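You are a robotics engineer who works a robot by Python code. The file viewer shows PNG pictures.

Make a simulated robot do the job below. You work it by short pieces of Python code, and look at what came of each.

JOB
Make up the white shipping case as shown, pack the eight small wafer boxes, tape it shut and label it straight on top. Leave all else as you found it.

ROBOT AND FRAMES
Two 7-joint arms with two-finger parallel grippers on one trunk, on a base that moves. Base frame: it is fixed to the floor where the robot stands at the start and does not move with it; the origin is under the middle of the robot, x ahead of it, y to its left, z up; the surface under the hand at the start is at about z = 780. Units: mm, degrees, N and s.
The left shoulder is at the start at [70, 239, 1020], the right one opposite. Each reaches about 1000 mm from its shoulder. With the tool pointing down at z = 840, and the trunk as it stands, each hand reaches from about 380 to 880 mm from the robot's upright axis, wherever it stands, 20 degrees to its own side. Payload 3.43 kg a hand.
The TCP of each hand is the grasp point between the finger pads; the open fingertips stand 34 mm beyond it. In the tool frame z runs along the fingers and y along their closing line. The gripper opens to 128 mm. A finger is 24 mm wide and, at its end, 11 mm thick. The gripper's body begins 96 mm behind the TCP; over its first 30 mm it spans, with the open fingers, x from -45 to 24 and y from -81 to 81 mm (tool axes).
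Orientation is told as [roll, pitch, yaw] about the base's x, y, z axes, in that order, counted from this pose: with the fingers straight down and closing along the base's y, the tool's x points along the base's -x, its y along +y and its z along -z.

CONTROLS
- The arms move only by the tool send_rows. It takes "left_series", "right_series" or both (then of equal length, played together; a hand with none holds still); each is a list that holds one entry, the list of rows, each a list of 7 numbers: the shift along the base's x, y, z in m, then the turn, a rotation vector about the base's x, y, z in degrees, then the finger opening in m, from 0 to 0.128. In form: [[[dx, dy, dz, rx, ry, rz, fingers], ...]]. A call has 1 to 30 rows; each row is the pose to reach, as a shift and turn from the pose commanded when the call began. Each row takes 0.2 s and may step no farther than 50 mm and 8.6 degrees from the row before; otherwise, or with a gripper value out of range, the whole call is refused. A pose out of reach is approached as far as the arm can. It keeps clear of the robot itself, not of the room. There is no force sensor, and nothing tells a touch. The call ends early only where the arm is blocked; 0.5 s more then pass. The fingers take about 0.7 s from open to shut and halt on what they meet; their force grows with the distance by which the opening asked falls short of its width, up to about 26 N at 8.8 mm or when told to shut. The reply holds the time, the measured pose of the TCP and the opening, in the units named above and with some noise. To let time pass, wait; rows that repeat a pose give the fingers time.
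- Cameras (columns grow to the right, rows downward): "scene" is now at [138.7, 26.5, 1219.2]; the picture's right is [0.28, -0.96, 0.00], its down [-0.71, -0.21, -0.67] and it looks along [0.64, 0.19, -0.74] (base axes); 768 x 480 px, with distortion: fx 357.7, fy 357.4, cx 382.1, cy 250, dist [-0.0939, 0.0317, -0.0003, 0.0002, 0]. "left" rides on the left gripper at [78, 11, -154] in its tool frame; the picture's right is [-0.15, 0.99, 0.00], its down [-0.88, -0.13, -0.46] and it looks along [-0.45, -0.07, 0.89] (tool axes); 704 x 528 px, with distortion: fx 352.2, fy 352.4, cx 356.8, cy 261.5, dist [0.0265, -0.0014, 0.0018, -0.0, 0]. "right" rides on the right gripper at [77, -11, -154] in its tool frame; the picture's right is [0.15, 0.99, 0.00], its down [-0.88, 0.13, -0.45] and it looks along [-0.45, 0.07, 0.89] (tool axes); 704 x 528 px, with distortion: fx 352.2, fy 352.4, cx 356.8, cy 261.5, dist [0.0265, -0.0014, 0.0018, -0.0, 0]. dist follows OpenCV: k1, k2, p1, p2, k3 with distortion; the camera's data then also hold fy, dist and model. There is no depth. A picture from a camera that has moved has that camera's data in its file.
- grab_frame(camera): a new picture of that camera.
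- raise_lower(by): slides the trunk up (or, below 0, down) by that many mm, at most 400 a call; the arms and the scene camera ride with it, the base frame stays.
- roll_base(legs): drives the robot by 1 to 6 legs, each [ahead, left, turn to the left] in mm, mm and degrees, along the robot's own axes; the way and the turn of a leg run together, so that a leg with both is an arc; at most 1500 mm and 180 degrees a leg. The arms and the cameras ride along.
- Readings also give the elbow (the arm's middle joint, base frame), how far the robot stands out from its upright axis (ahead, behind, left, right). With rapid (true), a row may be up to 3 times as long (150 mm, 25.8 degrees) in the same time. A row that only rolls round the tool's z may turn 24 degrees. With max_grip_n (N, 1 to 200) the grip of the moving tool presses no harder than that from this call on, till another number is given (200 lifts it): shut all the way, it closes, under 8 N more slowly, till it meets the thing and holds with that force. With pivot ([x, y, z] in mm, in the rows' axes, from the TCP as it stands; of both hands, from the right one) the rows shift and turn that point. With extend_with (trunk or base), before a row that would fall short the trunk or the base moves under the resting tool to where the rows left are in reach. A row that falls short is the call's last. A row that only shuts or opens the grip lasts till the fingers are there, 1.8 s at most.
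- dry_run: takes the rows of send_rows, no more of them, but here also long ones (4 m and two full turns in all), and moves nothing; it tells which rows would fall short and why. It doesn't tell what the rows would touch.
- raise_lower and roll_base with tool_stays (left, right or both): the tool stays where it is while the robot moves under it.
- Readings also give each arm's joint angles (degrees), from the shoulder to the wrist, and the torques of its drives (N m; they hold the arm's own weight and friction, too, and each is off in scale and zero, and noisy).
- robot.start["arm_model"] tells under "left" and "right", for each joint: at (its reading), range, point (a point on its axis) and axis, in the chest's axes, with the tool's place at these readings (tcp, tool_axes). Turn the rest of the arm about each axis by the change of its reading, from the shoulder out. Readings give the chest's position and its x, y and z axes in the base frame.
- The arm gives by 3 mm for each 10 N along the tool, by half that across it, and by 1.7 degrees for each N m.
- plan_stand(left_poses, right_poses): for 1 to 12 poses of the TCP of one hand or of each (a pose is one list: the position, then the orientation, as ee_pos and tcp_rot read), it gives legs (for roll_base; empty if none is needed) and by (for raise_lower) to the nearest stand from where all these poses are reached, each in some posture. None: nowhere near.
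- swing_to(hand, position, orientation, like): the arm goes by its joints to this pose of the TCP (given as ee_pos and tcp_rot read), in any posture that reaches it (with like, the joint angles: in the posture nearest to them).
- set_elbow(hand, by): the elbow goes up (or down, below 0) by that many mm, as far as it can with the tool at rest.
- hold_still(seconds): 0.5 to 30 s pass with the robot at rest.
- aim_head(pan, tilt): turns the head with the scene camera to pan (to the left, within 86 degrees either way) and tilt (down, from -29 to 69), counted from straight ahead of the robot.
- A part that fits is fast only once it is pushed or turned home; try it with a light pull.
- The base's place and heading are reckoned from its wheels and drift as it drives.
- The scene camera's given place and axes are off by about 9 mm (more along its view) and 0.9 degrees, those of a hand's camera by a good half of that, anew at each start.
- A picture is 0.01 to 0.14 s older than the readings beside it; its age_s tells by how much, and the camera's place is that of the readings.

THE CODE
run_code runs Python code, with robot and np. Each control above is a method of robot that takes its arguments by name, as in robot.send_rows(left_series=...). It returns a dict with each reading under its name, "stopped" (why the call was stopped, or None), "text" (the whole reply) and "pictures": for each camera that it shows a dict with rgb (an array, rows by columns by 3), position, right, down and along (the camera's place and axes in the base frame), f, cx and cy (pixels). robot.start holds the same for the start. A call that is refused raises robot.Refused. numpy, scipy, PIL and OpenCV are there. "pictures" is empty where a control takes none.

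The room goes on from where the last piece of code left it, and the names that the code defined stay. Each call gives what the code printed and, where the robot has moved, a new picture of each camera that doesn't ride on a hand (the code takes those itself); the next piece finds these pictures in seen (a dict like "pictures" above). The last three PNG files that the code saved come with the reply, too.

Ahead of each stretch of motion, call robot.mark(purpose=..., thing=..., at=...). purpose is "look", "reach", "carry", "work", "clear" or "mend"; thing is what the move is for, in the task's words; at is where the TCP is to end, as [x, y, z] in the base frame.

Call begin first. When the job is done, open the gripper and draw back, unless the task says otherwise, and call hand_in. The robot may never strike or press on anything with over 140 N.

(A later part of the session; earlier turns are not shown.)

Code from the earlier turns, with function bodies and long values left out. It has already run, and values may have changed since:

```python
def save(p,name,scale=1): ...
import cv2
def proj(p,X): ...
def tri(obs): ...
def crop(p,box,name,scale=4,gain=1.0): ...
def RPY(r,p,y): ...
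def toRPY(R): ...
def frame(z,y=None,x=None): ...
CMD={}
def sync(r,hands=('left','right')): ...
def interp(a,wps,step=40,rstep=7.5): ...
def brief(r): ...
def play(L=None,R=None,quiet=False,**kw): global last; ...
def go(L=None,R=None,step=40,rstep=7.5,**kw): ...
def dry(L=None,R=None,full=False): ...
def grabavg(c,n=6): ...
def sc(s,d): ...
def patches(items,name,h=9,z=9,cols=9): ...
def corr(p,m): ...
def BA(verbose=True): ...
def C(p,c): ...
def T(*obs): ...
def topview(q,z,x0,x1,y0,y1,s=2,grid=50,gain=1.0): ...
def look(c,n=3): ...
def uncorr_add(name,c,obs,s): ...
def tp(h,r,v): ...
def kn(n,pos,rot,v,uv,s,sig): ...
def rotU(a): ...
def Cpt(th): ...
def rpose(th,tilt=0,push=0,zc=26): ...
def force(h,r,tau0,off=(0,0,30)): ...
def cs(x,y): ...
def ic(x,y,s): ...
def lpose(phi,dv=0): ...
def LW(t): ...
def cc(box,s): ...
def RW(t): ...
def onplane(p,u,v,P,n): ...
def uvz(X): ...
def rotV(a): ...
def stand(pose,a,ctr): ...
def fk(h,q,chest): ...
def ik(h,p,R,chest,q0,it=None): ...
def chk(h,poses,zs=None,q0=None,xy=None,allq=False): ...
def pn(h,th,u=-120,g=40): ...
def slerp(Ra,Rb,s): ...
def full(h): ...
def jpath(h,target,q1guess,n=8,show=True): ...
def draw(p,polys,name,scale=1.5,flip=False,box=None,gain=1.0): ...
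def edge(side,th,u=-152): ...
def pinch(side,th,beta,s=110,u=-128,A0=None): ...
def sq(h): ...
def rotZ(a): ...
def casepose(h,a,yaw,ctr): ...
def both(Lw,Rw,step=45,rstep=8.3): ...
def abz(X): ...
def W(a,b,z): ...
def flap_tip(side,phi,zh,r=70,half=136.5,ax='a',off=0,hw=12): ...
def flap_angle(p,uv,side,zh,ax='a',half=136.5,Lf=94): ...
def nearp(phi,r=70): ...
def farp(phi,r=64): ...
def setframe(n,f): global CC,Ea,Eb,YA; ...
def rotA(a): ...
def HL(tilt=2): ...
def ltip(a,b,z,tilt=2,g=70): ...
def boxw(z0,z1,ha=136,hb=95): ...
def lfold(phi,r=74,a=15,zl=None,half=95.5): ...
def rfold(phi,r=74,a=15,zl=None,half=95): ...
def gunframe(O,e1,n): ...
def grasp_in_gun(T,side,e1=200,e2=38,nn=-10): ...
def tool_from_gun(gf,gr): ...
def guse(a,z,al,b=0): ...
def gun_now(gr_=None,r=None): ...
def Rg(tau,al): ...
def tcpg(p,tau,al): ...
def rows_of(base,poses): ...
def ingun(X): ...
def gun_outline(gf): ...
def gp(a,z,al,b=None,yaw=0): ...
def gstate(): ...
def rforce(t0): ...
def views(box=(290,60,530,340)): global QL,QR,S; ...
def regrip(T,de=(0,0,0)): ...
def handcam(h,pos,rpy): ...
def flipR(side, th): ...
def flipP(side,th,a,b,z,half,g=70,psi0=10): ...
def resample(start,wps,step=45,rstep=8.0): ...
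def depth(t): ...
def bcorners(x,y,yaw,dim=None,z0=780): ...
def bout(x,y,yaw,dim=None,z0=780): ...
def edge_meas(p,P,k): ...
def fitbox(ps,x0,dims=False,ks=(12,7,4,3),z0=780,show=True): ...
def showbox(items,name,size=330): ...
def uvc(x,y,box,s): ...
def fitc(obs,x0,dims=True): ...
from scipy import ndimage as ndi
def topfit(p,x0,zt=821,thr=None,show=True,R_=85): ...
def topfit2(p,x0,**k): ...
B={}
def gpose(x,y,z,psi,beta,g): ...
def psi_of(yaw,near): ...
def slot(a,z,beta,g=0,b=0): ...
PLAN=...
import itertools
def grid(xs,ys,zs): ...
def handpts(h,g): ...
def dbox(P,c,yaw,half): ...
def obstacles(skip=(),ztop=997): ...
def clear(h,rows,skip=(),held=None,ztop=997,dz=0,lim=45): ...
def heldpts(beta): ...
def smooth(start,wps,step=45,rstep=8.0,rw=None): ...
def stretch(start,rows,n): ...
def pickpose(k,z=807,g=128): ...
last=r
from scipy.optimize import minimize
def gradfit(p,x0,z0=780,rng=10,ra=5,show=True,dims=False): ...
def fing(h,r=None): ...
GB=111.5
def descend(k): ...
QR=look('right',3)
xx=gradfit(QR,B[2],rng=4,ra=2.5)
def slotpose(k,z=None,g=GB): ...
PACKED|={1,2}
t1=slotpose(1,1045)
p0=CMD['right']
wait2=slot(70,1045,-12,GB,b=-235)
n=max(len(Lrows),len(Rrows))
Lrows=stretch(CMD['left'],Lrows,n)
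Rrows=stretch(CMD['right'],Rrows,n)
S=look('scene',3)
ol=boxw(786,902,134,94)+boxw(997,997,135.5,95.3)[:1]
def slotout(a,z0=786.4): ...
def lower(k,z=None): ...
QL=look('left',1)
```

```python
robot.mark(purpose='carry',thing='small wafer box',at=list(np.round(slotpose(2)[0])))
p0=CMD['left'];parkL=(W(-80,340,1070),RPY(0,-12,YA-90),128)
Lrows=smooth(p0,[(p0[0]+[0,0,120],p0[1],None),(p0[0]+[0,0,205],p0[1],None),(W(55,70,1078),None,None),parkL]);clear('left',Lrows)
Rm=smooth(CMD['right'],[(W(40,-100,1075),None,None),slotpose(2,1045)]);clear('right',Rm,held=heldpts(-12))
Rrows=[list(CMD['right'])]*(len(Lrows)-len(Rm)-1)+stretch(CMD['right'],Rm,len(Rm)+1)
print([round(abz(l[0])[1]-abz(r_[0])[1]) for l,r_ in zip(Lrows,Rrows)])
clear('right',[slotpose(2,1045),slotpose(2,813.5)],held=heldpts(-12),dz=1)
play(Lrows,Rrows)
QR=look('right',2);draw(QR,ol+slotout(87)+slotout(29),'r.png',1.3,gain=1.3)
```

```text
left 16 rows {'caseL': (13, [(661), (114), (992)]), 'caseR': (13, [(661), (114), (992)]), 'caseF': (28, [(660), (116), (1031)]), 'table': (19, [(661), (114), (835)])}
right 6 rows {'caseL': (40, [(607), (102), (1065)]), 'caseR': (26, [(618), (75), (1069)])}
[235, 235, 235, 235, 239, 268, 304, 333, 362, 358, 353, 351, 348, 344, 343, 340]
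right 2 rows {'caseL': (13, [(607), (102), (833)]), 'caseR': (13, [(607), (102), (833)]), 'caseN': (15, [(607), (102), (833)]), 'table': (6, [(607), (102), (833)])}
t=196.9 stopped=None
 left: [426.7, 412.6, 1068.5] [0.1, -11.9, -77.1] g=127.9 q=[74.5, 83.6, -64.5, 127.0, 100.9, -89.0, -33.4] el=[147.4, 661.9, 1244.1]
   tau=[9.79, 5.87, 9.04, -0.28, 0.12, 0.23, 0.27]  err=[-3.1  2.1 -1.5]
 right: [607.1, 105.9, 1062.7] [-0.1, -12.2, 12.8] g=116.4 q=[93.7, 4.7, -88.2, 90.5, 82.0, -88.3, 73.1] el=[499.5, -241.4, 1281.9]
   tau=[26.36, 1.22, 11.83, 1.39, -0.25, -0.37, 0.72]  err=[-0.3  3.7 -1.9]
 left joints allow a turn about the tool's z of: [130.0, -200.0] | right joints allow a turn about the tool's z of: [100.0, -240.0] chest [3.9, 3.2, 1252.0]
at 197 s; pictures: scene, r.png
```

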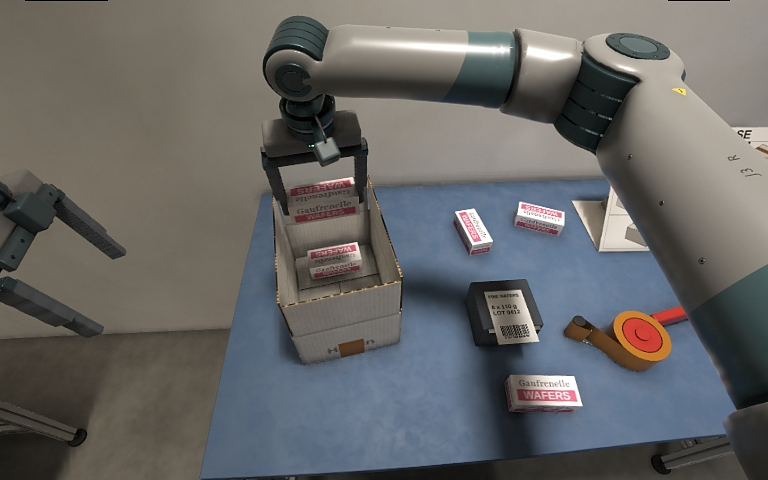

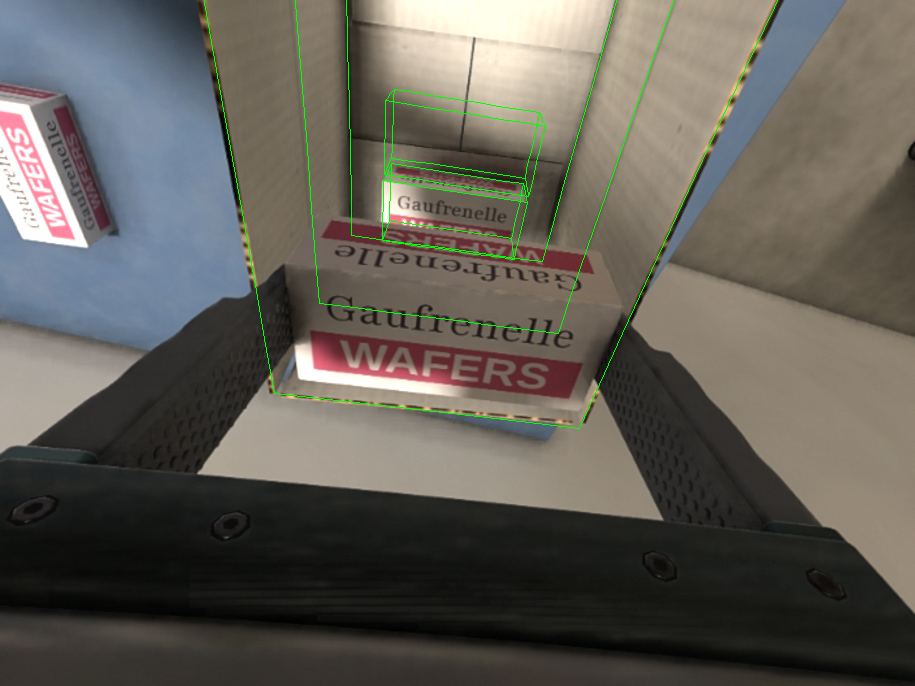

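```python
PLAN[3]=('right',-31,813,10,-90);PLAN[5]=('right',-89,813.5,25,0)
def place(k,z=None):
    ok=go(R=lower(k,z),step=48,quiet=True);e=np.array(last['right_ee_pos'])-CMD['right'][0];print('down err',np.round(e,1),'elbow',last['right_elbow'])
    if not ok or e[2]>3.5: return False
    return go(R=[(None,None,128,1)],quiet=True)
def topre(k,zpre=885,via=None,run=True):
    p0=CMD['right'];t=pickpose(k,zpre);a0=abz(p0[0])[0]
    d=t[0]-p0[0];d[2]=0;u=d/np.linalg.norm(d)
    w=[(np.r_[p0[0][:2],(p0[0][2]+1040)/2],p0[1],None),(np.r_[p0[0][:2],1040],p0[1],None),(np.r_[(p0[0]+u*70)[:2],1072],None,None),(np.r_[(p0[0]+u*175)[:2],1066],None,None)]
    w+=via if via is not None else [(np.r_[(t[0]-u*25)[:2],t[0][2]+62],None,None)]
    rows=smooth(p0,w+[t]);clear('right',rows,lim=40)
    if run:
        robot.mark(purpose='reach',thing='small wafer box',at=list(np.round(pickpose(k)[0])))
        return play(None,rows)
    return rows
if place(2,813):
    QR=look('right',1);draw(QR,slotout(87)+slotout(29),'l.png',1.0,gain=1.5)
    rows=topre(3,run=False)
    print(robot.dry_run(right_series=[rows_of(CMD['right'],rows)])['text'])
```

```text
down err [-1.3  0.5 -0.5] elbow [488.6, -234.0, 1139.7]
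right 17 rows {'caseL': (13, [(607), (102), (994)]), 'caseR': (13, [(607), (102), (994)]), 'caseN': (15, [(607), (102), (833)]), 'table': (17, [(607), (102), (833)])}
every row is in reach
at 200 s; pictures: scene, l.png
```

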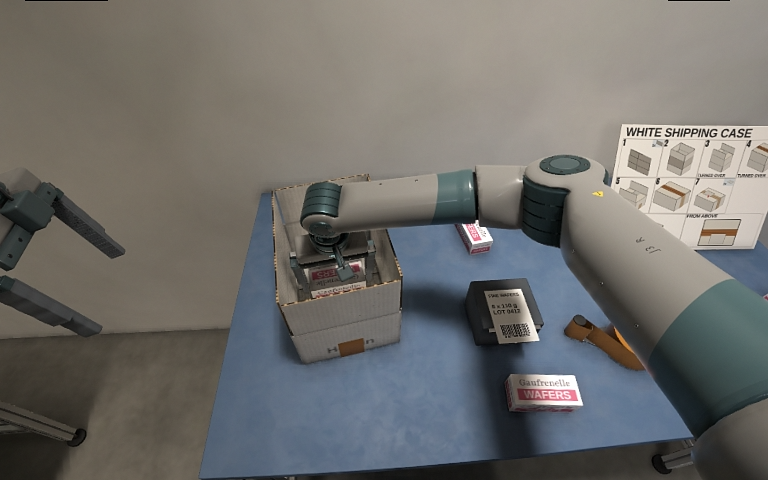

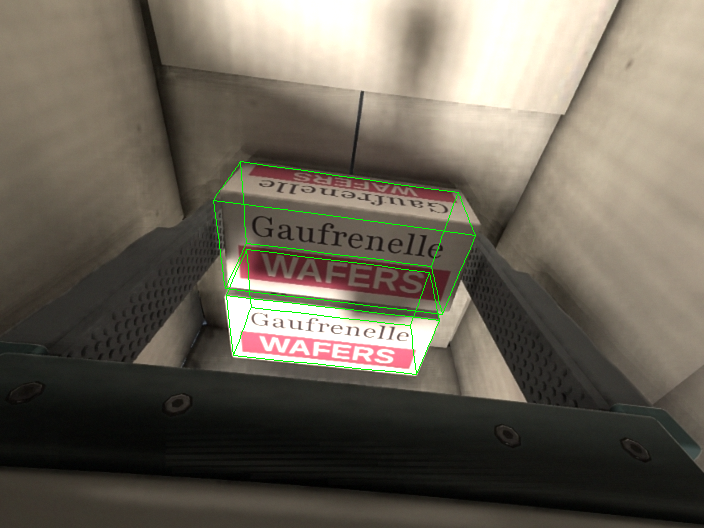

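```python
def aim(k,rng=6,ra=4):
    global QR
    QR=look('right',2);x=gradfit(QR,B[k],rng=rng,ra=ra);print('was',np.round(B[k],1));B[k]=x
    uv=proj(QR,bcorners(*x)).mean(0);draw(QR,bout(*x),'r.png',2.6,box=(int(uv[0])-150,int(uv[1])-100,int(uv[0])+150,int(uv[1])+100),gain=1.3)
robot.mark(purpose='reach',thing='small wafer box',at=list(np.round(pickpose(3)[0])))
play(None,rows);aim(3)
```

```text
t=203.9 stopped=None
 left: [426.6, 413.1, 1067.9] [0.1, -11.9, -77.1] g=127.9 q=[76.1, 83.9, -65.8, 126.9, 101.5, -89.1, -33.6] el=[141.1, 661.2, 1241.7]
   tau=[9.57, 5.27, 8.88, -0.48, 0.15, 0.24, 0.19]  err=[-3.2  2.6 -2.1]
 right: [764.6, -219.3, 903.8] [-0.2, 9.9, -77.6] g=127.8 q=[78.7, 25.9, -84.3, 55.6, 90.8, -82.0, 106.0] el=[460.9, -399.5, 1173.6]
   tau=[28.53, 2.57, 9.85, 2.67, 0.28, -0.33, 0.78]  err=[ 0.7  1.7 -0.9]
 right joints allow a turn about the tool's z of: [60.0, -270.0] chest [3.5, 1.6, 1248.8]
gradfit [ 761.9 -220.7   12.3] free dims [ 761.9 -220.7   12.3  117.4   53.9]
was [ 763.2 -217.6   12.4]
at 204 s; pictures: scene, r.png
```

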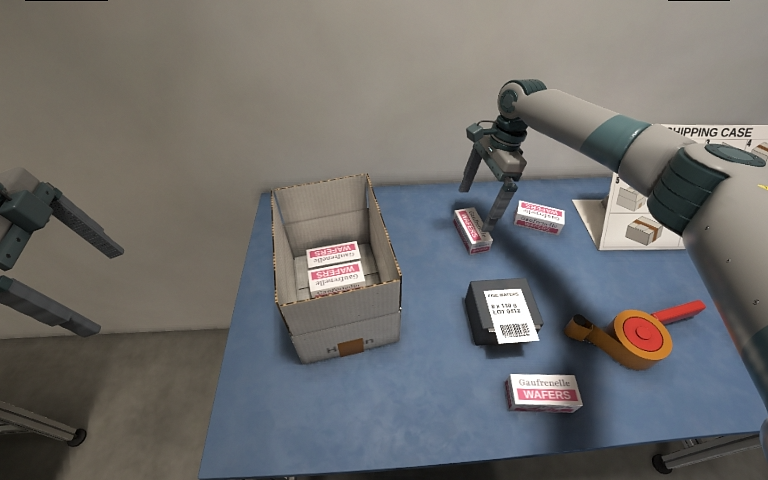

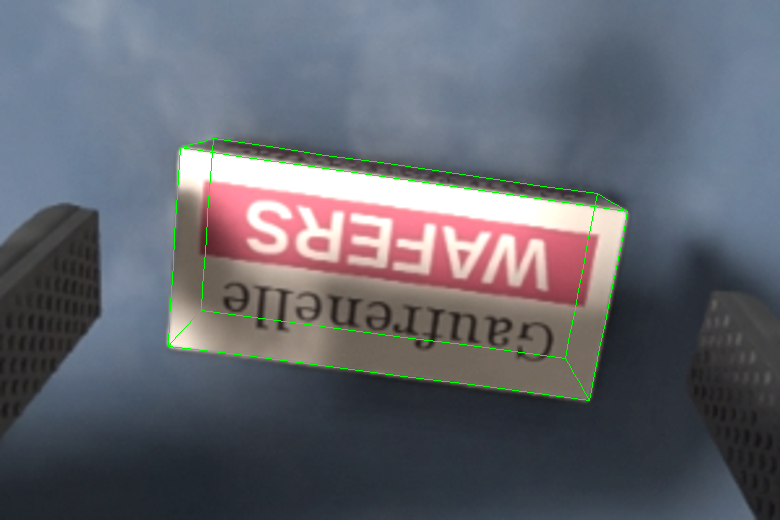

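```python
PLAN[3]=('right',-33,813,10,-90);PLAN[5]=('right',-90,813.5,25,0)
def grip(k):
    ok=go(R=descend(k),step=48,quiet=True);g=last['right_gripper_width'];print('grip',g,'err',np.round(np.array(last['right_ee_pos'])-CMD['right'][0],1))
    PACKED.add(k);return ok and 114.5<g<118.5
def carry(k,via=None,run=True,stop=52):
    p0=CMD['right'];be=PLAN[k][3];t=slotpose(k,1035);e=slotpose(k,PLAN[k][2]+stop)
    d=p0[0]-t[0];d[2]=0;u=d/np.linalg.norm(d)
    w=[(p0[0]+[0,0,55],p0[1],None)]+(via if via is not None else [(np.r_[(p0[0]-u*35)[:2],985],None,None)])
    w+=[(np.r_[(t[0]+u*185)[:2],1074],None,None),(np.r_[(t[0]+u*55)[:2],1080],None,None),t,(np.r_[t[0][:2],(t[0][2]+e[0][2])/2],t[1],None),e]
    rows=smooth(p0,w);clear('right',rows,held=heldpts(be),skip=('table',),lim=40)
    if not run: return rows
    robot.mark(purpose='carry',thing='small wafer box',at=list(np.round(slotpose(k)[0])))
    return play(None,rows)
def inview(k,slots):
    global QR
    QR=look('right',2);o=[]
    for a,z0 in slots:o+=slotout(a,z0)
    draw(QR,o+boxw(902,997,135.5,95.3),'r.png',1.3,gain=1.4)
if grip(3):
    rows=carry(3,run=False);t=robot.dry_run(right_series=[rows_of(CMD['right'],rows)])['text'];print(t)
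```

```text
grip 116.6 err [ 0.3  1.7 -2.1]
right 17 rows {'caseL': (13, [(554), (90), (885)]), 'caseR': (13, [(554), (90), (885)])}
every row is in reach
at 205 s; pictures: scene
```

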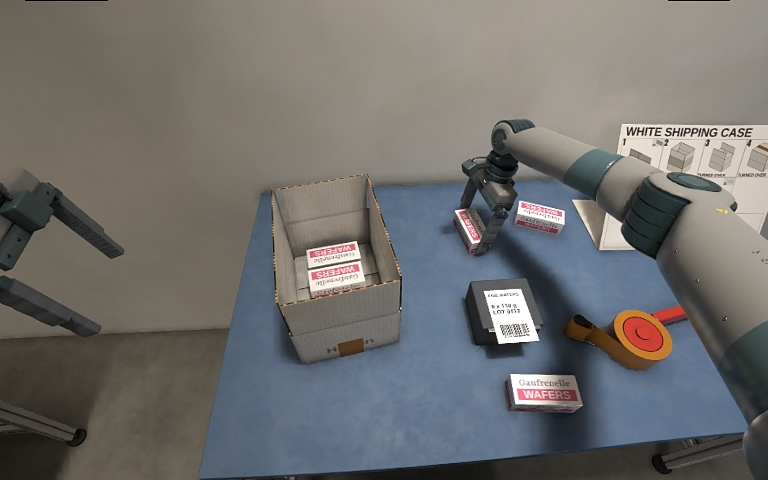

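```python
def carry(k,via=None,run=True,stop=52):
    p0=CMD['right'];be=PLAN[k][3];t=slotpose(k,1046);e=slotpose(k,PLAN[k][2]+stop)
    d=p0[0]-t[0];d[2]=0;u=d/np.linalg.norm(d)
    w=[(p0[0]+[0,0,55],p0[1],None)]+(via if via is not None else [(np.r_[(p0[0]-u*35)[:2],985],None,None)])
    w+=[(np.r_[(t[0]+u*185)[:2],1078],None,None),(np.r_[(t[0]+u*50)[:2],1090],None,None),t,(np.r_[t[0][:2],(t[0][2]+e[0][2])/2],t[1],None),e]
    rows=smooth(p0,w);clear('right',rows,held=heldpts(be),skip=('table',),lim=40)
    tx=robot.dry_run(right_series=[rows_of(CMD['right'],rows[:30])])['text']
    if not run or 'every row' not in tx: print(tx);return rows
    robot.mark(purpose='carry',thing='small wafer box',at=list(np.round(slotpose(k)[0])))
    return play(None,rows)
carry(3);inview(3,[(87,786.4),(26,785),(-33,786.4+52)])
```

```text
right 17 rows {'caseL': (13, [(554), (90), (885)]), 'caseR': (13, [(554), (90), (885)])}
t=209.4 stopped=None
 left: [426.4, 412.8, 1068.0] [0.1, -11.9, -77.1] g=127.9 q=[77.1, 83.7, -66.7, 127.1, 101.5, -89.1, -33.2] el=[147.0, 661.0, 1245.8]
   tau=[10.2, 4.94, 8.92, -0.67, 0.12, 0.24, 0.18]  err=[-3.4  2.3 -2. ]
 right: [552.5, 92.8, 883.6] [0.0, 9.7, 12.9] g=116.6 q=[77.1, 2.2, -91.8, 79.6, 86.3, -89.4, 64.8] el=[488.3, -226.5, 1151.6]
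   tau=[25.78, -0.65, 11.07, 4.06, 0.21, -0.47, 0.8]  err=[-1.9  2.7 -1.1]
 right joints allow a turn about the tool's z of: [110.0, -230.0] chest [2.9, 2.1, 1249.0]
at 209 s; pictures: scene, r.png
```

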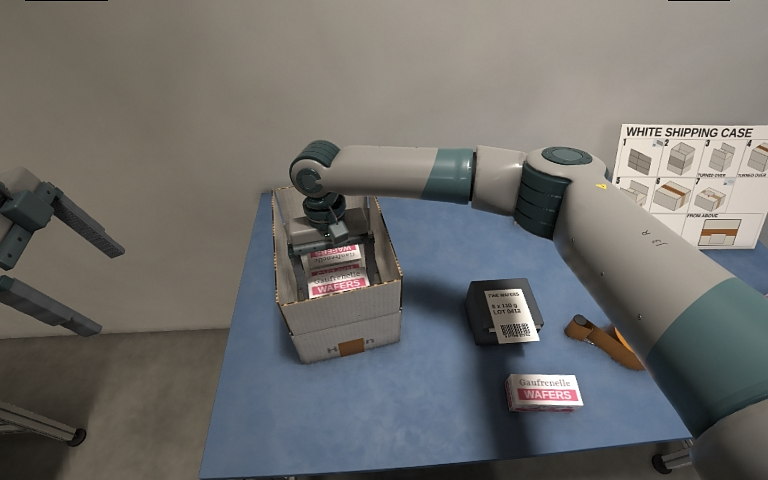

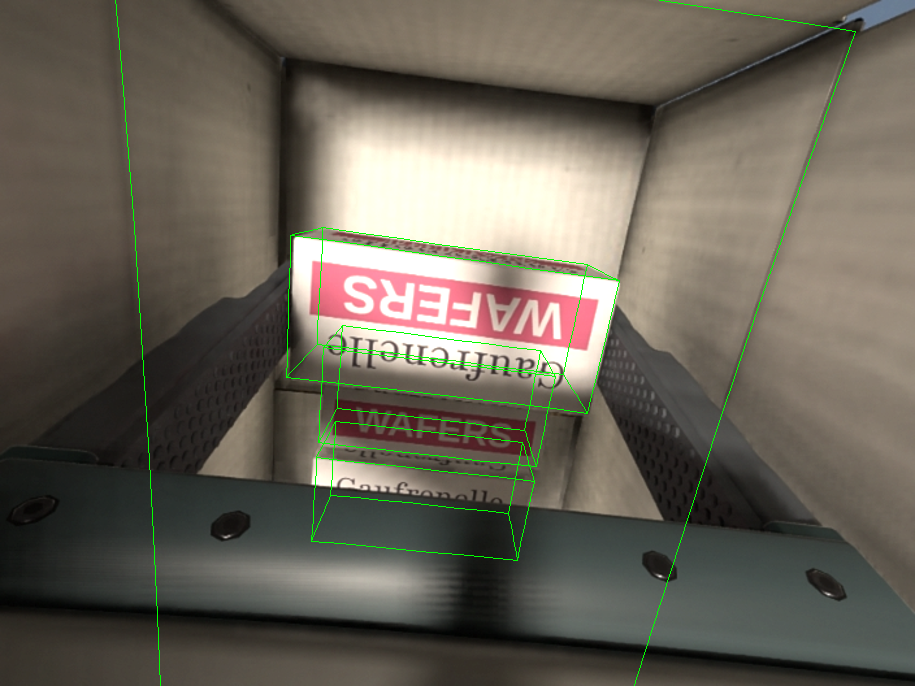

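```python
def topre(k,zpre=885,via=None,run=True):
    p0=CMD['right'];t=pickpose(k,zpre)
    d=t[0]-p0[0];d[2]=0;u=d/np.linalg.norm(d)
    w=[(np.r_[p0[0][:2],(p0[0][2]+1040)/2],p0[1],None),(np.r_[p0[0][:2],1045],p0[1],None),(np.r_[(p0[0]+u*65)[:2],1076],None,None),(np.r_[(p0[0]+u*190)[:2],1068],None,None)]
    w+=via if via is not None else [(np.r_[(t[0]-u*25)[:2],t[0][2]+62],None,None)]
    rows=smooth(p0,w+[t]);clear('right',rows,lim=40);clear('right',[t,pickpose(k)],dz=1,lim=40)
    tx=robot.dry_run(right_series=[rows_of(CMD['right'],rows[:30])])['text']
    if not run or 'every row' not in tx: print(tx);return None
    robot.mark(purpose='reach',thing='small wafer box',at=list(np.round(pickpose(k)[0])))
    return play(None,rows)
if place(3):
    QR=look('right',1);draw(QR,slotout(-33),'l.png',1.0,gain=1.5)
    if topre(5): aim(5)
```

```text
down err [-0.8  1.9 -0.2] elbow [482.7, -219.1, 1123.9]
right 16 rows {'caseL': (13, [(554), (90), (989)]), 'caseR': (13, [(554), (90), (989)]), 'caseN': (22, [(554), (90), (833)]), 'table': (17, [(554), (90), (833)])}
right 2 rows {'disp': (28, [(365), (-279), (825)]), 'table': (9, [(365), (-279), (825)]), 'gun': (15, [(365), (-279), (825)]), 'b5': (5, [(365), (-279), (847)])}
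t=215.6 stopped=None
 left: [427.3, 412.1, 1068.3] [0.1, -11.9, -77.1] g=127.9 q=[76.8, 83.8, -66.9, 126.8, 101.2, -88.8, -33.6] el=[147.3, 664.1, 1245.4]
   tau=[10.27, 4.65, 9.08, -0.47, 0.13, 0.21, 0.21]  err=[-2.5  1.6 -1.7]
 right: [364.6, -277.1, 901.9] [-0.2, 25.1, -3.5] g=128.3 q=[72.6, 57.6, -92.0, 125.6, 96.2, -89.8, 71.2] el=[316.1, -581.9, 1172.0]
   tau=[16.4, 4.65, 10.43, 4.24, 0.47, -0.63, 0.71]  err=[-0.3  1.7 -1.2]
 right joints allow a turn about the tool's z of: [100.0, -240.0] chest [3.3, 0.4, 1251.0]
gradfit [ 356.3 -279.9   86.7] free dims [ 356.3 -279.9   86.7  117.4   53.7]
was [ 356.5 -278.3   86.6]
at 216 s; pictures: scene, l.png, r.png
```

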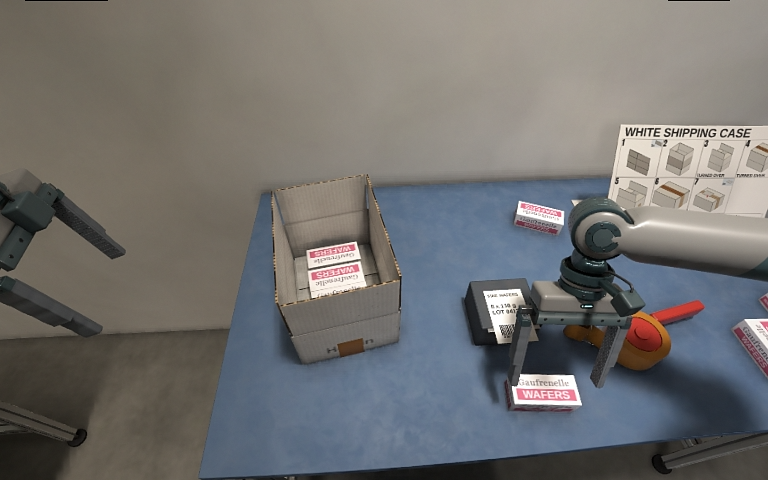

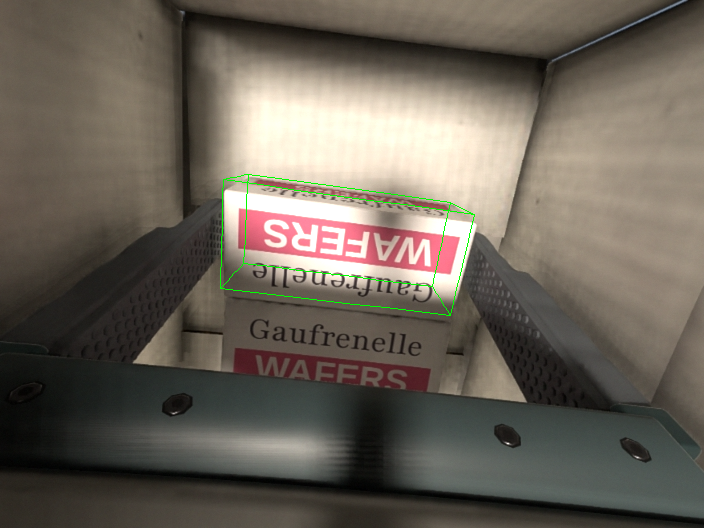

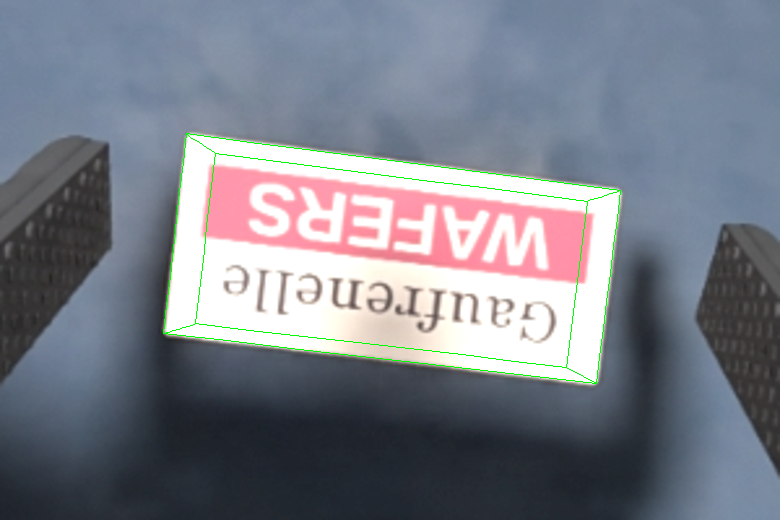

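```python
if grip(5):
    carry(5);inview(5,[(87,786.4),(26,785),(-30,785),(-90,786.4+52)])
```

```text
grip 116.6 err [-0.3  0.8 -0.4]
right 17 rows {'caseL': (13, [(504), (79), (884)]), 'caseR': (13, [(504), (79), (884)]), 'caseN': (15, [(504), (79), (1045)]), 'disp': (29, [(365), (-280), (825)]), 'gun': (18, [(365), (-280), (825)])}
t=221.4 stopped=None
 left: [427.2, 412.5, 1068.2] [0.1, -12.0, -77.2] g=127.9 q=[77.2, 83.7, -66.6, 127.0, 101.5, -89.3, -33.2] el=[150.1, 660.5, 1244.8]
   tau=[9.7, 4.76, 8.8, -0.61, 0.1, 0.28, 0.17]  err=[-2.6  2.  -1.8]
 right: [505.4, 82.3, 882.3] [0.0, 24.9, 12.7] g=116.5 q=[79.3, 0.6, -98.2, 75.9, 103.4, -90.7, 62.0] el=[488.9, -212.6, 1165.8]
   tau=[25.57, -0.87, 11.03, 2.95, 0.64, -0.64, 0.69]  err=[ 1.7  3.7 -1.3]
 right joints allow a turn about the tool's z of: [130.0, -230.0] chest [5.0, 3.9, 1248.6]
at 221 s; pictures: scene, r.png
```

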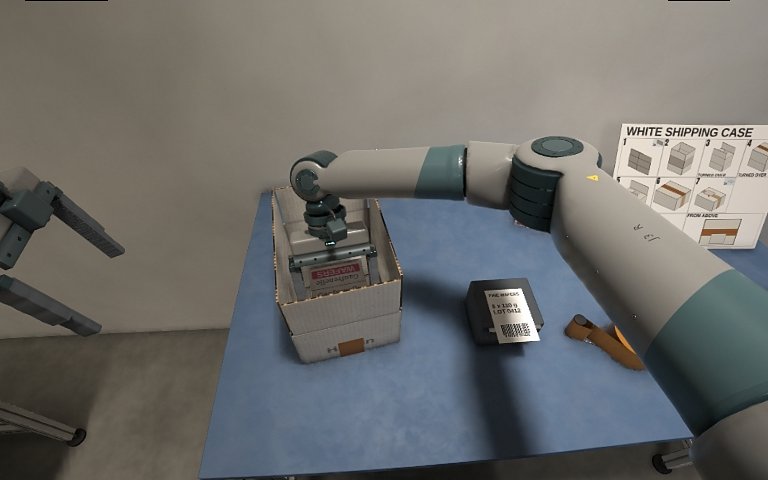

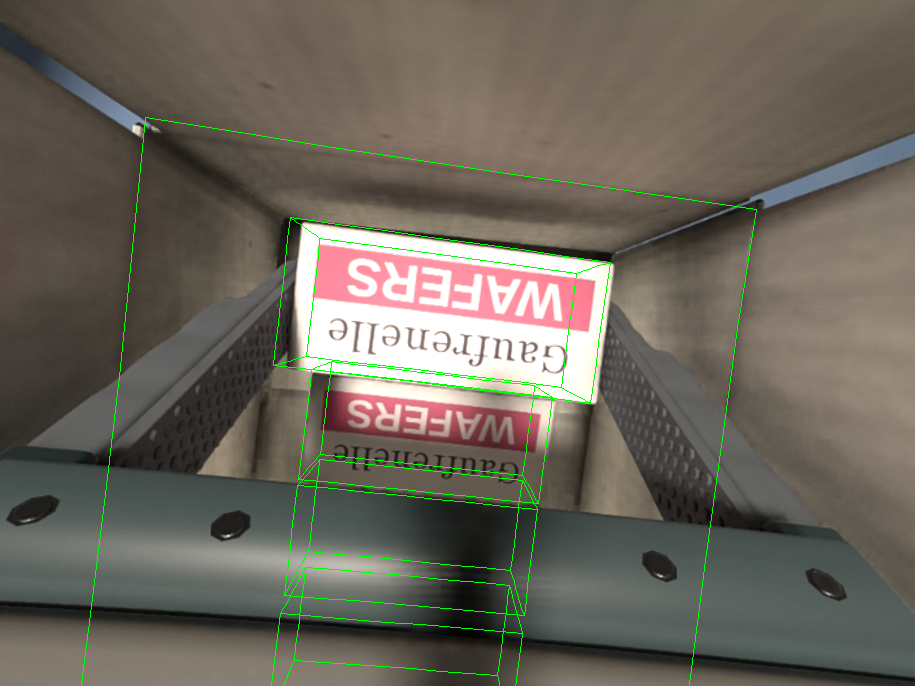

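```python
PLAN[5]=('right',-92,814,25,0)
if place(5):
    QR=look('right',1);draw(QR,slotout(-91),'l.png',1.0,gain=1.5)
    if topre(4): aim(4)
```

```text
down err [1.1 4.  0.1] elbow [481.7, -201.6, 1138.1]
right 19 rows {'caseL': (13, [(502), (78), (990)]), 'caseR': (13, [(502), (78), (990)]), 'caseN': (10, [(502), (78), (832)]), 'table': (16, [(502), (78), (832)])}
right 2 rows {'table': (10, [(802), (-401), (826)]), 'b4': (5, [(802), (-401), (849)])}
t=227.8 stopped=None
 left: [428.0, 412.2, 1067.5] [0.0, -12.0, -77.1] g=127.9 q=[77.0, 83.9, -66.8, 126.9, 101.4, -88.9, -33.5] el=[145.7, 662.7, 1245.6]
   tau=[9.89, 4.58, 8.8, -0.44, 0.1, 0.21, 0.21]  err=[-1.8  1.7 -2.5]
 right: [802.5, -401.5, 902.5] [-0.3, -14.9, -20.3] g=128.2 q=[83.3, 37.8, -96.7, 60.5, 79.4, -67.3, 46.6] el=[425.2, -473.8, 1203.0]
   tau=[26.85, 2.67, 9.25, 1.05, -0.16, -0.27, 0.74]  err=[ 0.2 -0.3 -1.8]
 right joints allow a turn about the tool's z of: [130.0, -210.0] chest [4.2, 1.9, 1249.7]
gradfit [ 801.1 -403.5   69.7] free dims [ 801.1 -403.5   69.7  117.3   53.1]
was [ 807.2 -402.9   69.7]
at 228 s; pictures: scene, l.png, r.png
```

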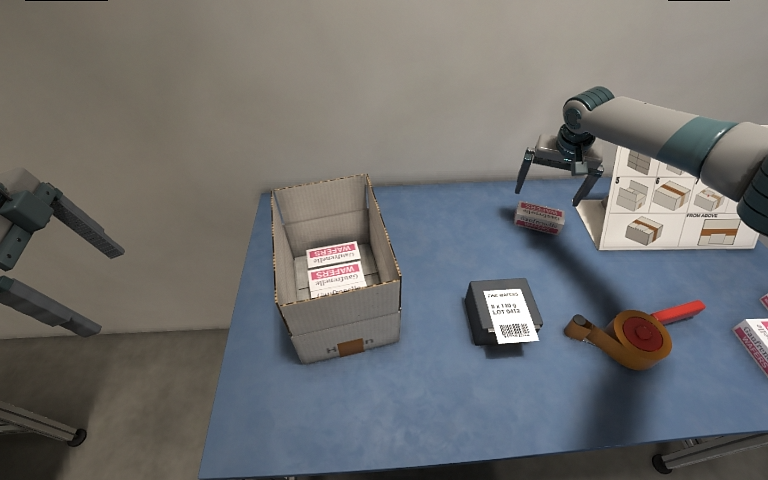

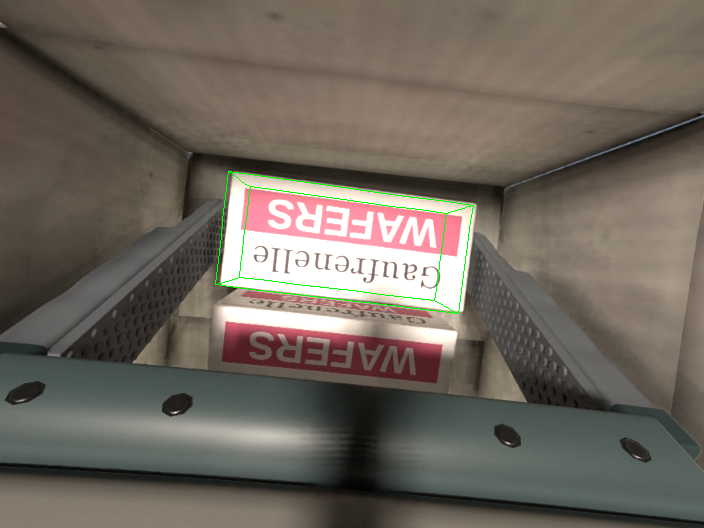

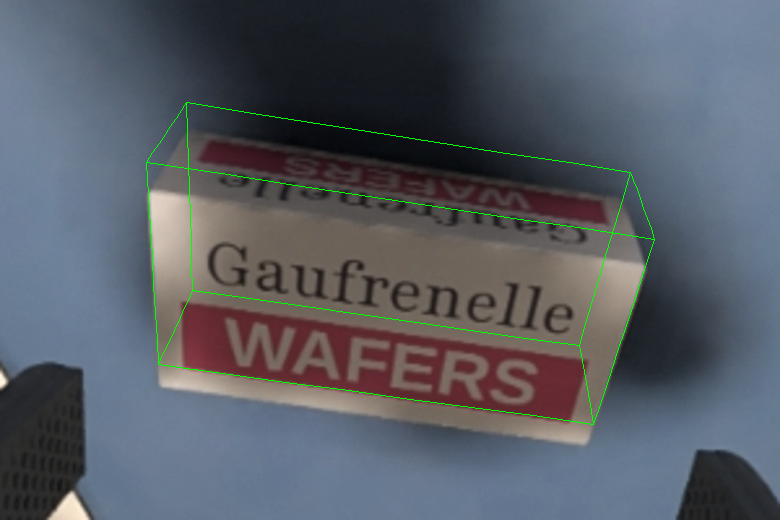

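```python
def gradfit(p,x0,z0=780,rng=10,ra=5,show=True):
    I=p['rgb'].astype(float);L_=np.log(I+12);pink=np.clip((I[...,0]-I[...,1])/(I[...,0]+I[...,1]+10)-.08,0,1)+np.clip((I[...,2]-I[...,0])/(I[...,0]+I[...,2]+10)-.05,0,1)
    gx=np.stack([ndi.gaussian_filter(L_[...,c],.8,order=(0,1)) for c in range(3)],-1);gy=np.stack([ndi.gaussian_filter(L_[...,c],.8,order=(1,0)) for c in range(3)],-1)
    E=[(4,5),(5,6),(6,7),(7,4)];s=np.linspace(.08,.92,16)[:,None]
    def pts(x,d):
        P=bcorners(x[0],x[1],x[2],d,z0);return proj(p,np.concatenate([P[i]+(P[j]-P[i])*s for i,j in E])).reshape(4,-1,2)
    def score(x):
        d=np.r_[x[3:5],41] if len(x)>3 else np.array([117.3,53.4,41])
        uv=pts(x,d);t=uv[:,-1]-uv[:,0];t/=np.linalg.norm(t,axis=1)[:,None]
        m=uv.astype(np.float32);a=cv2.remap(gx,m[...,0],m[...,1],cv2.INTER_CUBIC);b=cv2.remap(gy,m[...,0],m[...,1],cv2.INTER_CUBIC)
        g=np.linalg.norm(a*t[:,1,None,None]-b*t[:,0,None,None],axis=2)
        m=pts(x,d-[6.5,6.5,0]).astype(np.float32);pk_=cv2.remap(pink,m[...,0],m[...,1],cv2.INTER_LINEAR)
        return np.sqrt(np.sqrt(g).mean(1)+1e-4).sum()-8*pk_.mean()
    c=sorted([(-score(np.array(x0[:3])+d),tuple(d)) for d in itertools.product(np.arange(-rng,rng+.1,1.25),np.arange(-rng,rng+.1,1.25),np.arange(-ra,ra+.1,1.25))])
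    x=np.array(x0[:3])+c[0][1]
    nm=lambda x:minimize(lambda v:-score(v),x,method='Nelder-Mead',options=dict(initial_simplex=np.r_[[x],x+np.eye(len(x))*.8],xatol=.02,fatol=1e-5)).x
    x=nm(x);xd=nm(np.r_[x,117.3,53.4])
    if show: print('gradfit',np.round(x,1),'free dims',np.round(xd,1))
    return x
B[4]=np.array([807.2,-402.9,69.7]);aim(4)
```

```text
gradfit [ 807.2 -405.8   69.5] free dims [ 807.3 -405.8   69.5  117.5   53.9]
was [ 807.2 -402.9   69.7]
at 228 s; pictures: r.png
```

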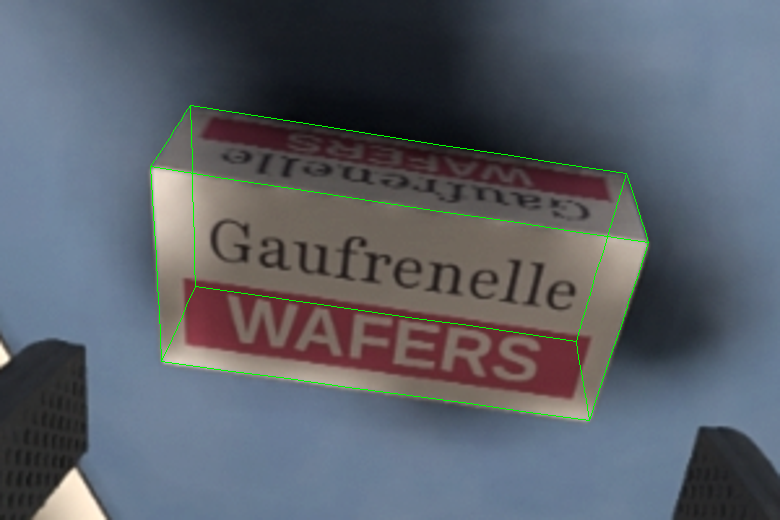

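```python
PLAN[4]=('right',88,854.5,-15,-20);PLAN[6]=('right',30,854,-5,-90);PLAN[7]=('right',-33,854,0,0);PLAN[8]=('right',-92,855,12,18)
if grip(4):
    carry(4,stop=20);inview(4,[(87,786.4),(26,785),(-30,785),(88,827.4+20)])
```

```text
grip 116.7 err [ 0.6  1.4 -0.6]
right 20 rows {'caseL': (13, [(664), (115), (894)]), 'caseR': (13, [(664), (115), (894)]), 'caseF': (17, [(664), (115), (1033)])}
t=234.6 stopped=None
 left: [427.9, 412.6, 1067.2] [0.0, -12.0, -77.1] g=127.9 q=[77.0, 83.7, -66.8, 127.1, 101.3, -89.0, -33.2] el=[148.7, 659.1, 1244.3]
   tau=[9.88, 5.09, 8.9, -0.47, 0.16, 0.24, 0.18]  err=[-1.9  2.1 -2.8]
 right: [664.0, 115.3, 893.5] [0.2, -15.0, 12.7] g=116.7 q=[83.7, 0.9, -101.2, 77.3, 71.8, -71.3, 68.5] el=[497.9, -214.7, 1198.2]
   tau=[26.69, -0.9, 11.58, 1.38, -0.29, -0.25, 0.73]  err=[ 0.1  0.3 -0.3]
 right joints allow a turn about the tool's z of: [140.0, -240.0] chest [4.2, 3.5, 1250.9]
at 235 s; pictures: scene, r.png
```

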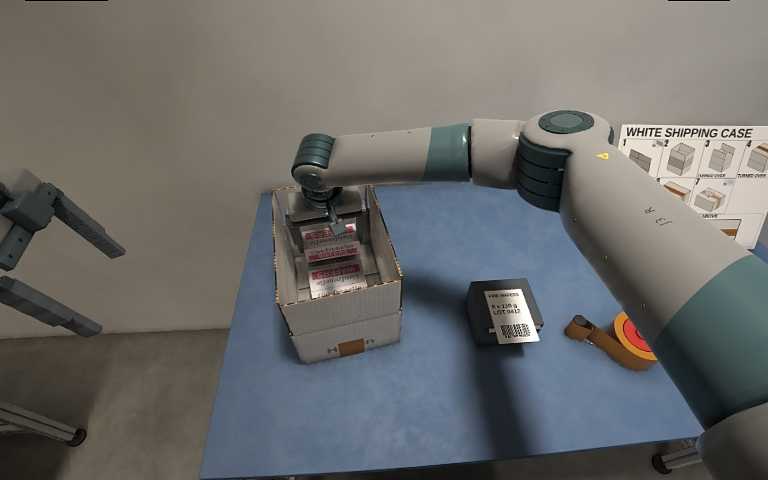

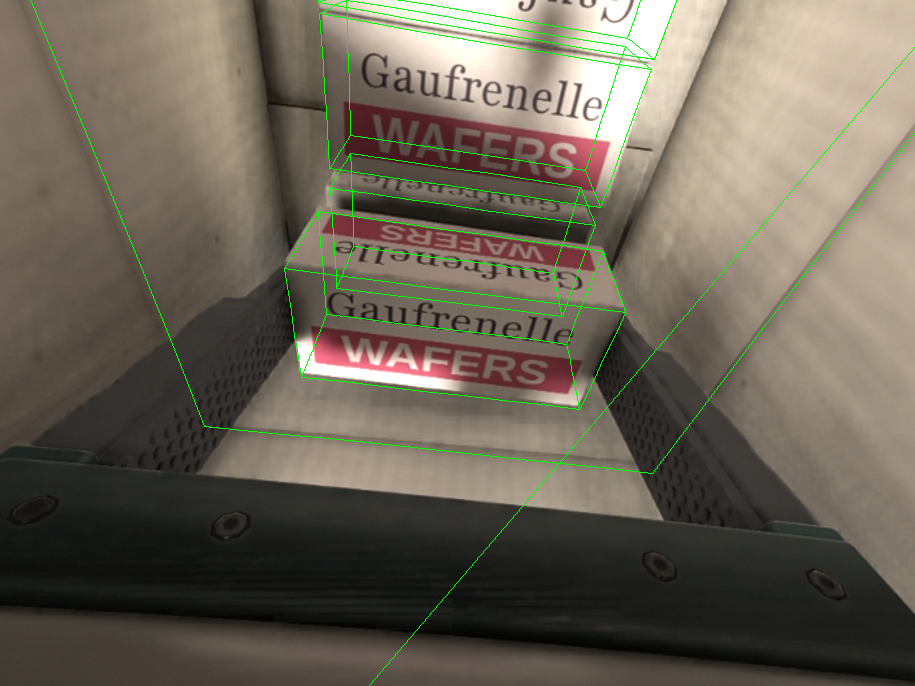

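```python
def lower(k,z=None):
    p=slotpose(k,z);dz=CMD['right'][0][2]-p[0][2]
    return ([(p[0]+[0,0,22],p[1],GB)] if dz>30 else [])+[(p[0]+[0,0,5],p[1],GB,1),(p[0],p[1],GB,1)]
if place(4):
    if topre(6,via=[(np.array([470,-600,985.]),None,None)]): aim(6,rng=10,ra=5)
```

```text
down err [-1.4  0.1  1.5] elbow [495.4, -211.4, 1182.2]
right 25 rows {'caseL': (13, [(664), (115), (987)]), 'caseR': (13, [(664), (115), (987)]), 'caseF': (28, [(664), (115), (874)])}
right 2 rows {'table': (12, [(425), (-768), (827)]), 'b6': (6, [(425), (-768), (827)])}
t=242.2 stopped=None
 left: [425.5, 411.0, 1069.0] [0.0, -11.9, -77.1] g=127.9 q=[77.0, 83.6, -66.8, 126.6, 101.4, -89.1, -33.6] el=[148.2, 660.3, 1244.1]
   tau=[10.45, 4.52, 9.03, -0.43, 0.15, 0.18, 0.21]  err=[-4.3  0.5 -1. ]
 right: [425.1, -767.2, 903.0] [0.2, -5.1, -90.0] g=127.8 q=[79.7, 89.0, -97.1, 81.2, 87.2, -71.9, 83.5] el=[109.5, -669.7, 1239.1]
   tau=[8.65, 4.61, 10.98, 1.26, -0.09, -0.38, 0.87]  err=[ 0.1  1.1 -1.9]
 right joints allow a turn about the tool's z of: [80.0, -250.0] chest [2.6, -1.8, 1247.8]
gradfit [ 425.1 -772.2    0.5] free dims [ 425.2 -772.3    0.5  117.8   54. ]
was [ 425. -770.    0.]
at 242 s; pictures: scene, r.png
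```

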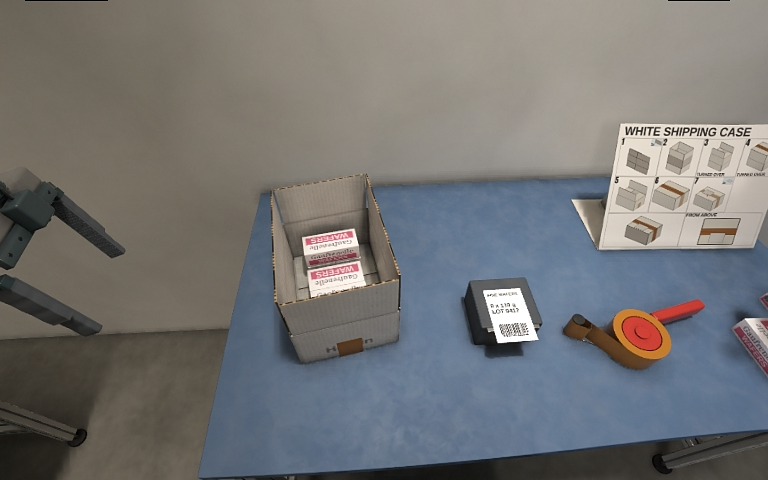

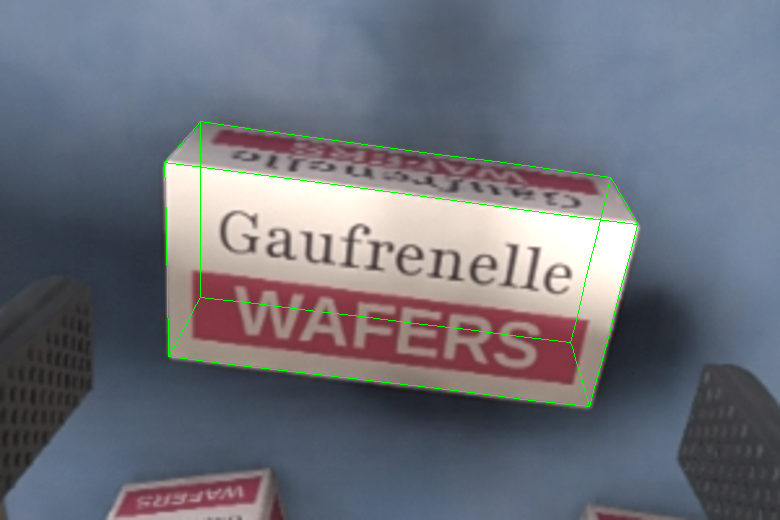

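```python
PLAN[6]=('right',29,855.5,-5,-90)
if grip(6):
    carry(6,via=[(np.array([445,-690,975.]),None,None)]);inview(6,[(26,785),(-30,785),(87,827.4),(29,828.4+52)])
```

```text
grip 116.5 err [3.4 2.  0.2]
right 26 rows {'caseL': (18, [(610), (103), (993)]), 'caseR': (18, [(610), (103), (993)])}
t=250.1 stopped=None
 left: [427.7, 413.6, 1067.3] [0.2, -11.9, -77.1] g=127.9 q=[76.5, 83.7, -66.1, 127.0, 101.4, -89.2, -33.2] el=[148.2, 660.3, 1244.1]
   tau=[10.07, 4.79, 8.89, -0.62, 0.12, 0.21, 0.2]  err=[-2.1  3.1 -2.7]
 right: [610.7, 102.1, 928.5] [-0.3, -5.0, 12.9] g=116.5 q=[83.0, 2.9, -93.3, 82.5, 78.6, -83.6, 67.7] el=[496.0, -225.8, 1194.0]
   tau=[26.76, -1.44, 12.14, 2.09, -0.06, -0.38, 0.71]  err=[ 0.9 -0.6  1.1]
 right joints allow a turn about the tool's z of: [120.0, -240.0] chest [4.3, 2.7, 1248.2]
at 250 s; pictures: scene, r.png
```

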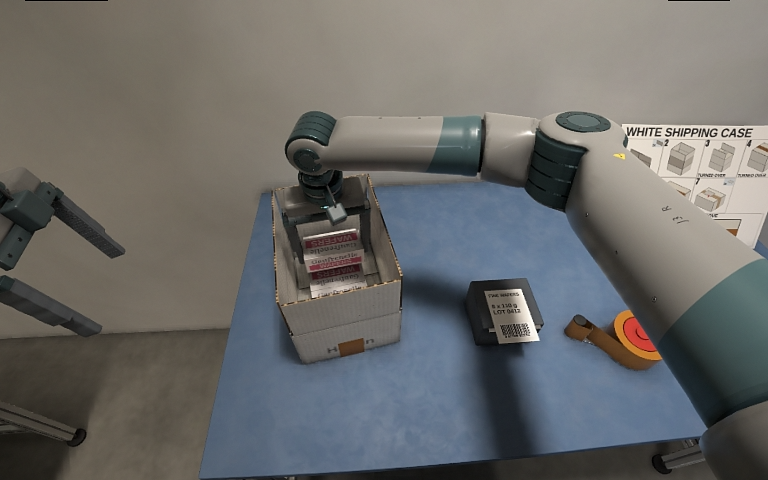

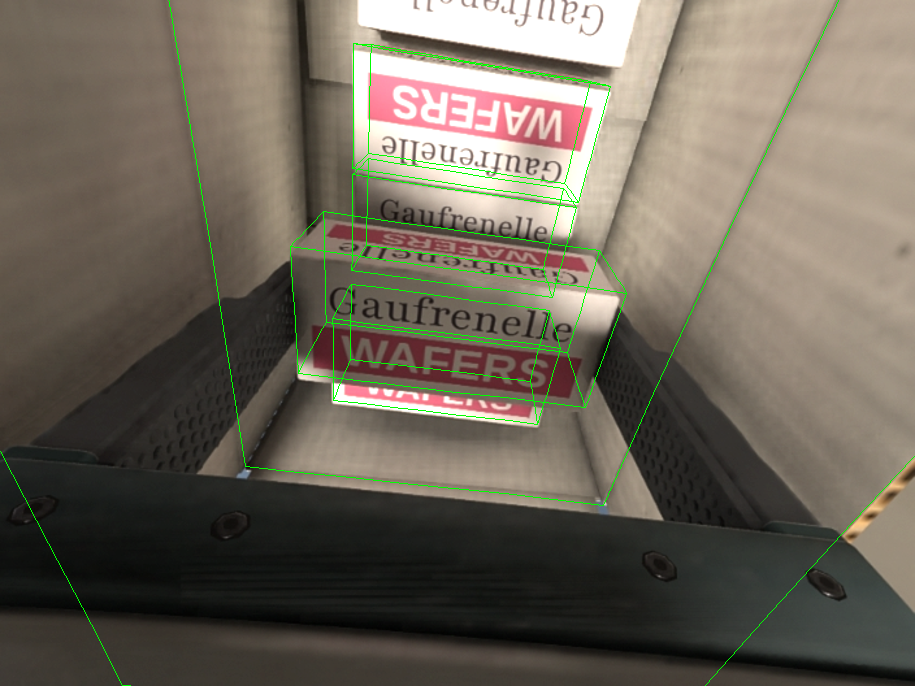

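```python
PLAN[6]=('right',27,854.5,-5,-90)
if place(6):
    QR=look('right',1);draw(QR,slotout(28,827.4),'l.png',1.0,gain=1.5)
    B7=B[7].copy();B[7]=B7+[0,130,0]
    ok=topre(7,zpre=890,via=[(np.array([545,-620,985.]),None,None)]);B[7]=B7
    QR=look('right',2);save(QR,'r.png')
```

```text
down err [2.6 0.6 2.3] elbow [494.2, -223.6, 1167.3]
right 25 rows {'caseL': (13, [(608), (102), (996)]), 'caseR': (13, [(608), (102), (996)])}
right 2 rows {'table': (13, [(527), (-785), (827)]), 'gun': (23, [(527), (-785), (827)]), 'b7': (5, [(527), (-785), (851)])}
t=258.0 stopped=None
 left: [426.6, 410.7, 1069.6] [0.2, -11.8, -77.1] g=127.9 q=[77.0, 83.7, -66.7, 126.7, 101.5, -89.1, -33.6] el=[147.6, 659.5, 1242.0]
   tau=[10.25, 4.36, 8.95, -0.47, 0.11, 0.21, 0.22]  err=[-3.2  0.2 -0.4]
 right: [528.2, -783.1, 908.3] [0.0, -0.3, -2.4] g=127.9 q=[75.9, 72.5, -87.8, 52.8, 93.7, -78.1, -17.8] el=[223.9, -637.6, 1209.8]
   tau=[14.89, 6.75, 10.08, 1.62, 0.02, -0.34, 0.75]  err=[ 1.6  2.4 -1.7]
 right joints allow a turn about the tool's z of: [190.0, -150.0] chest [4.3, -1.4, 1248.8]
at 258 s; pictures: scene, l.png, r.png
```

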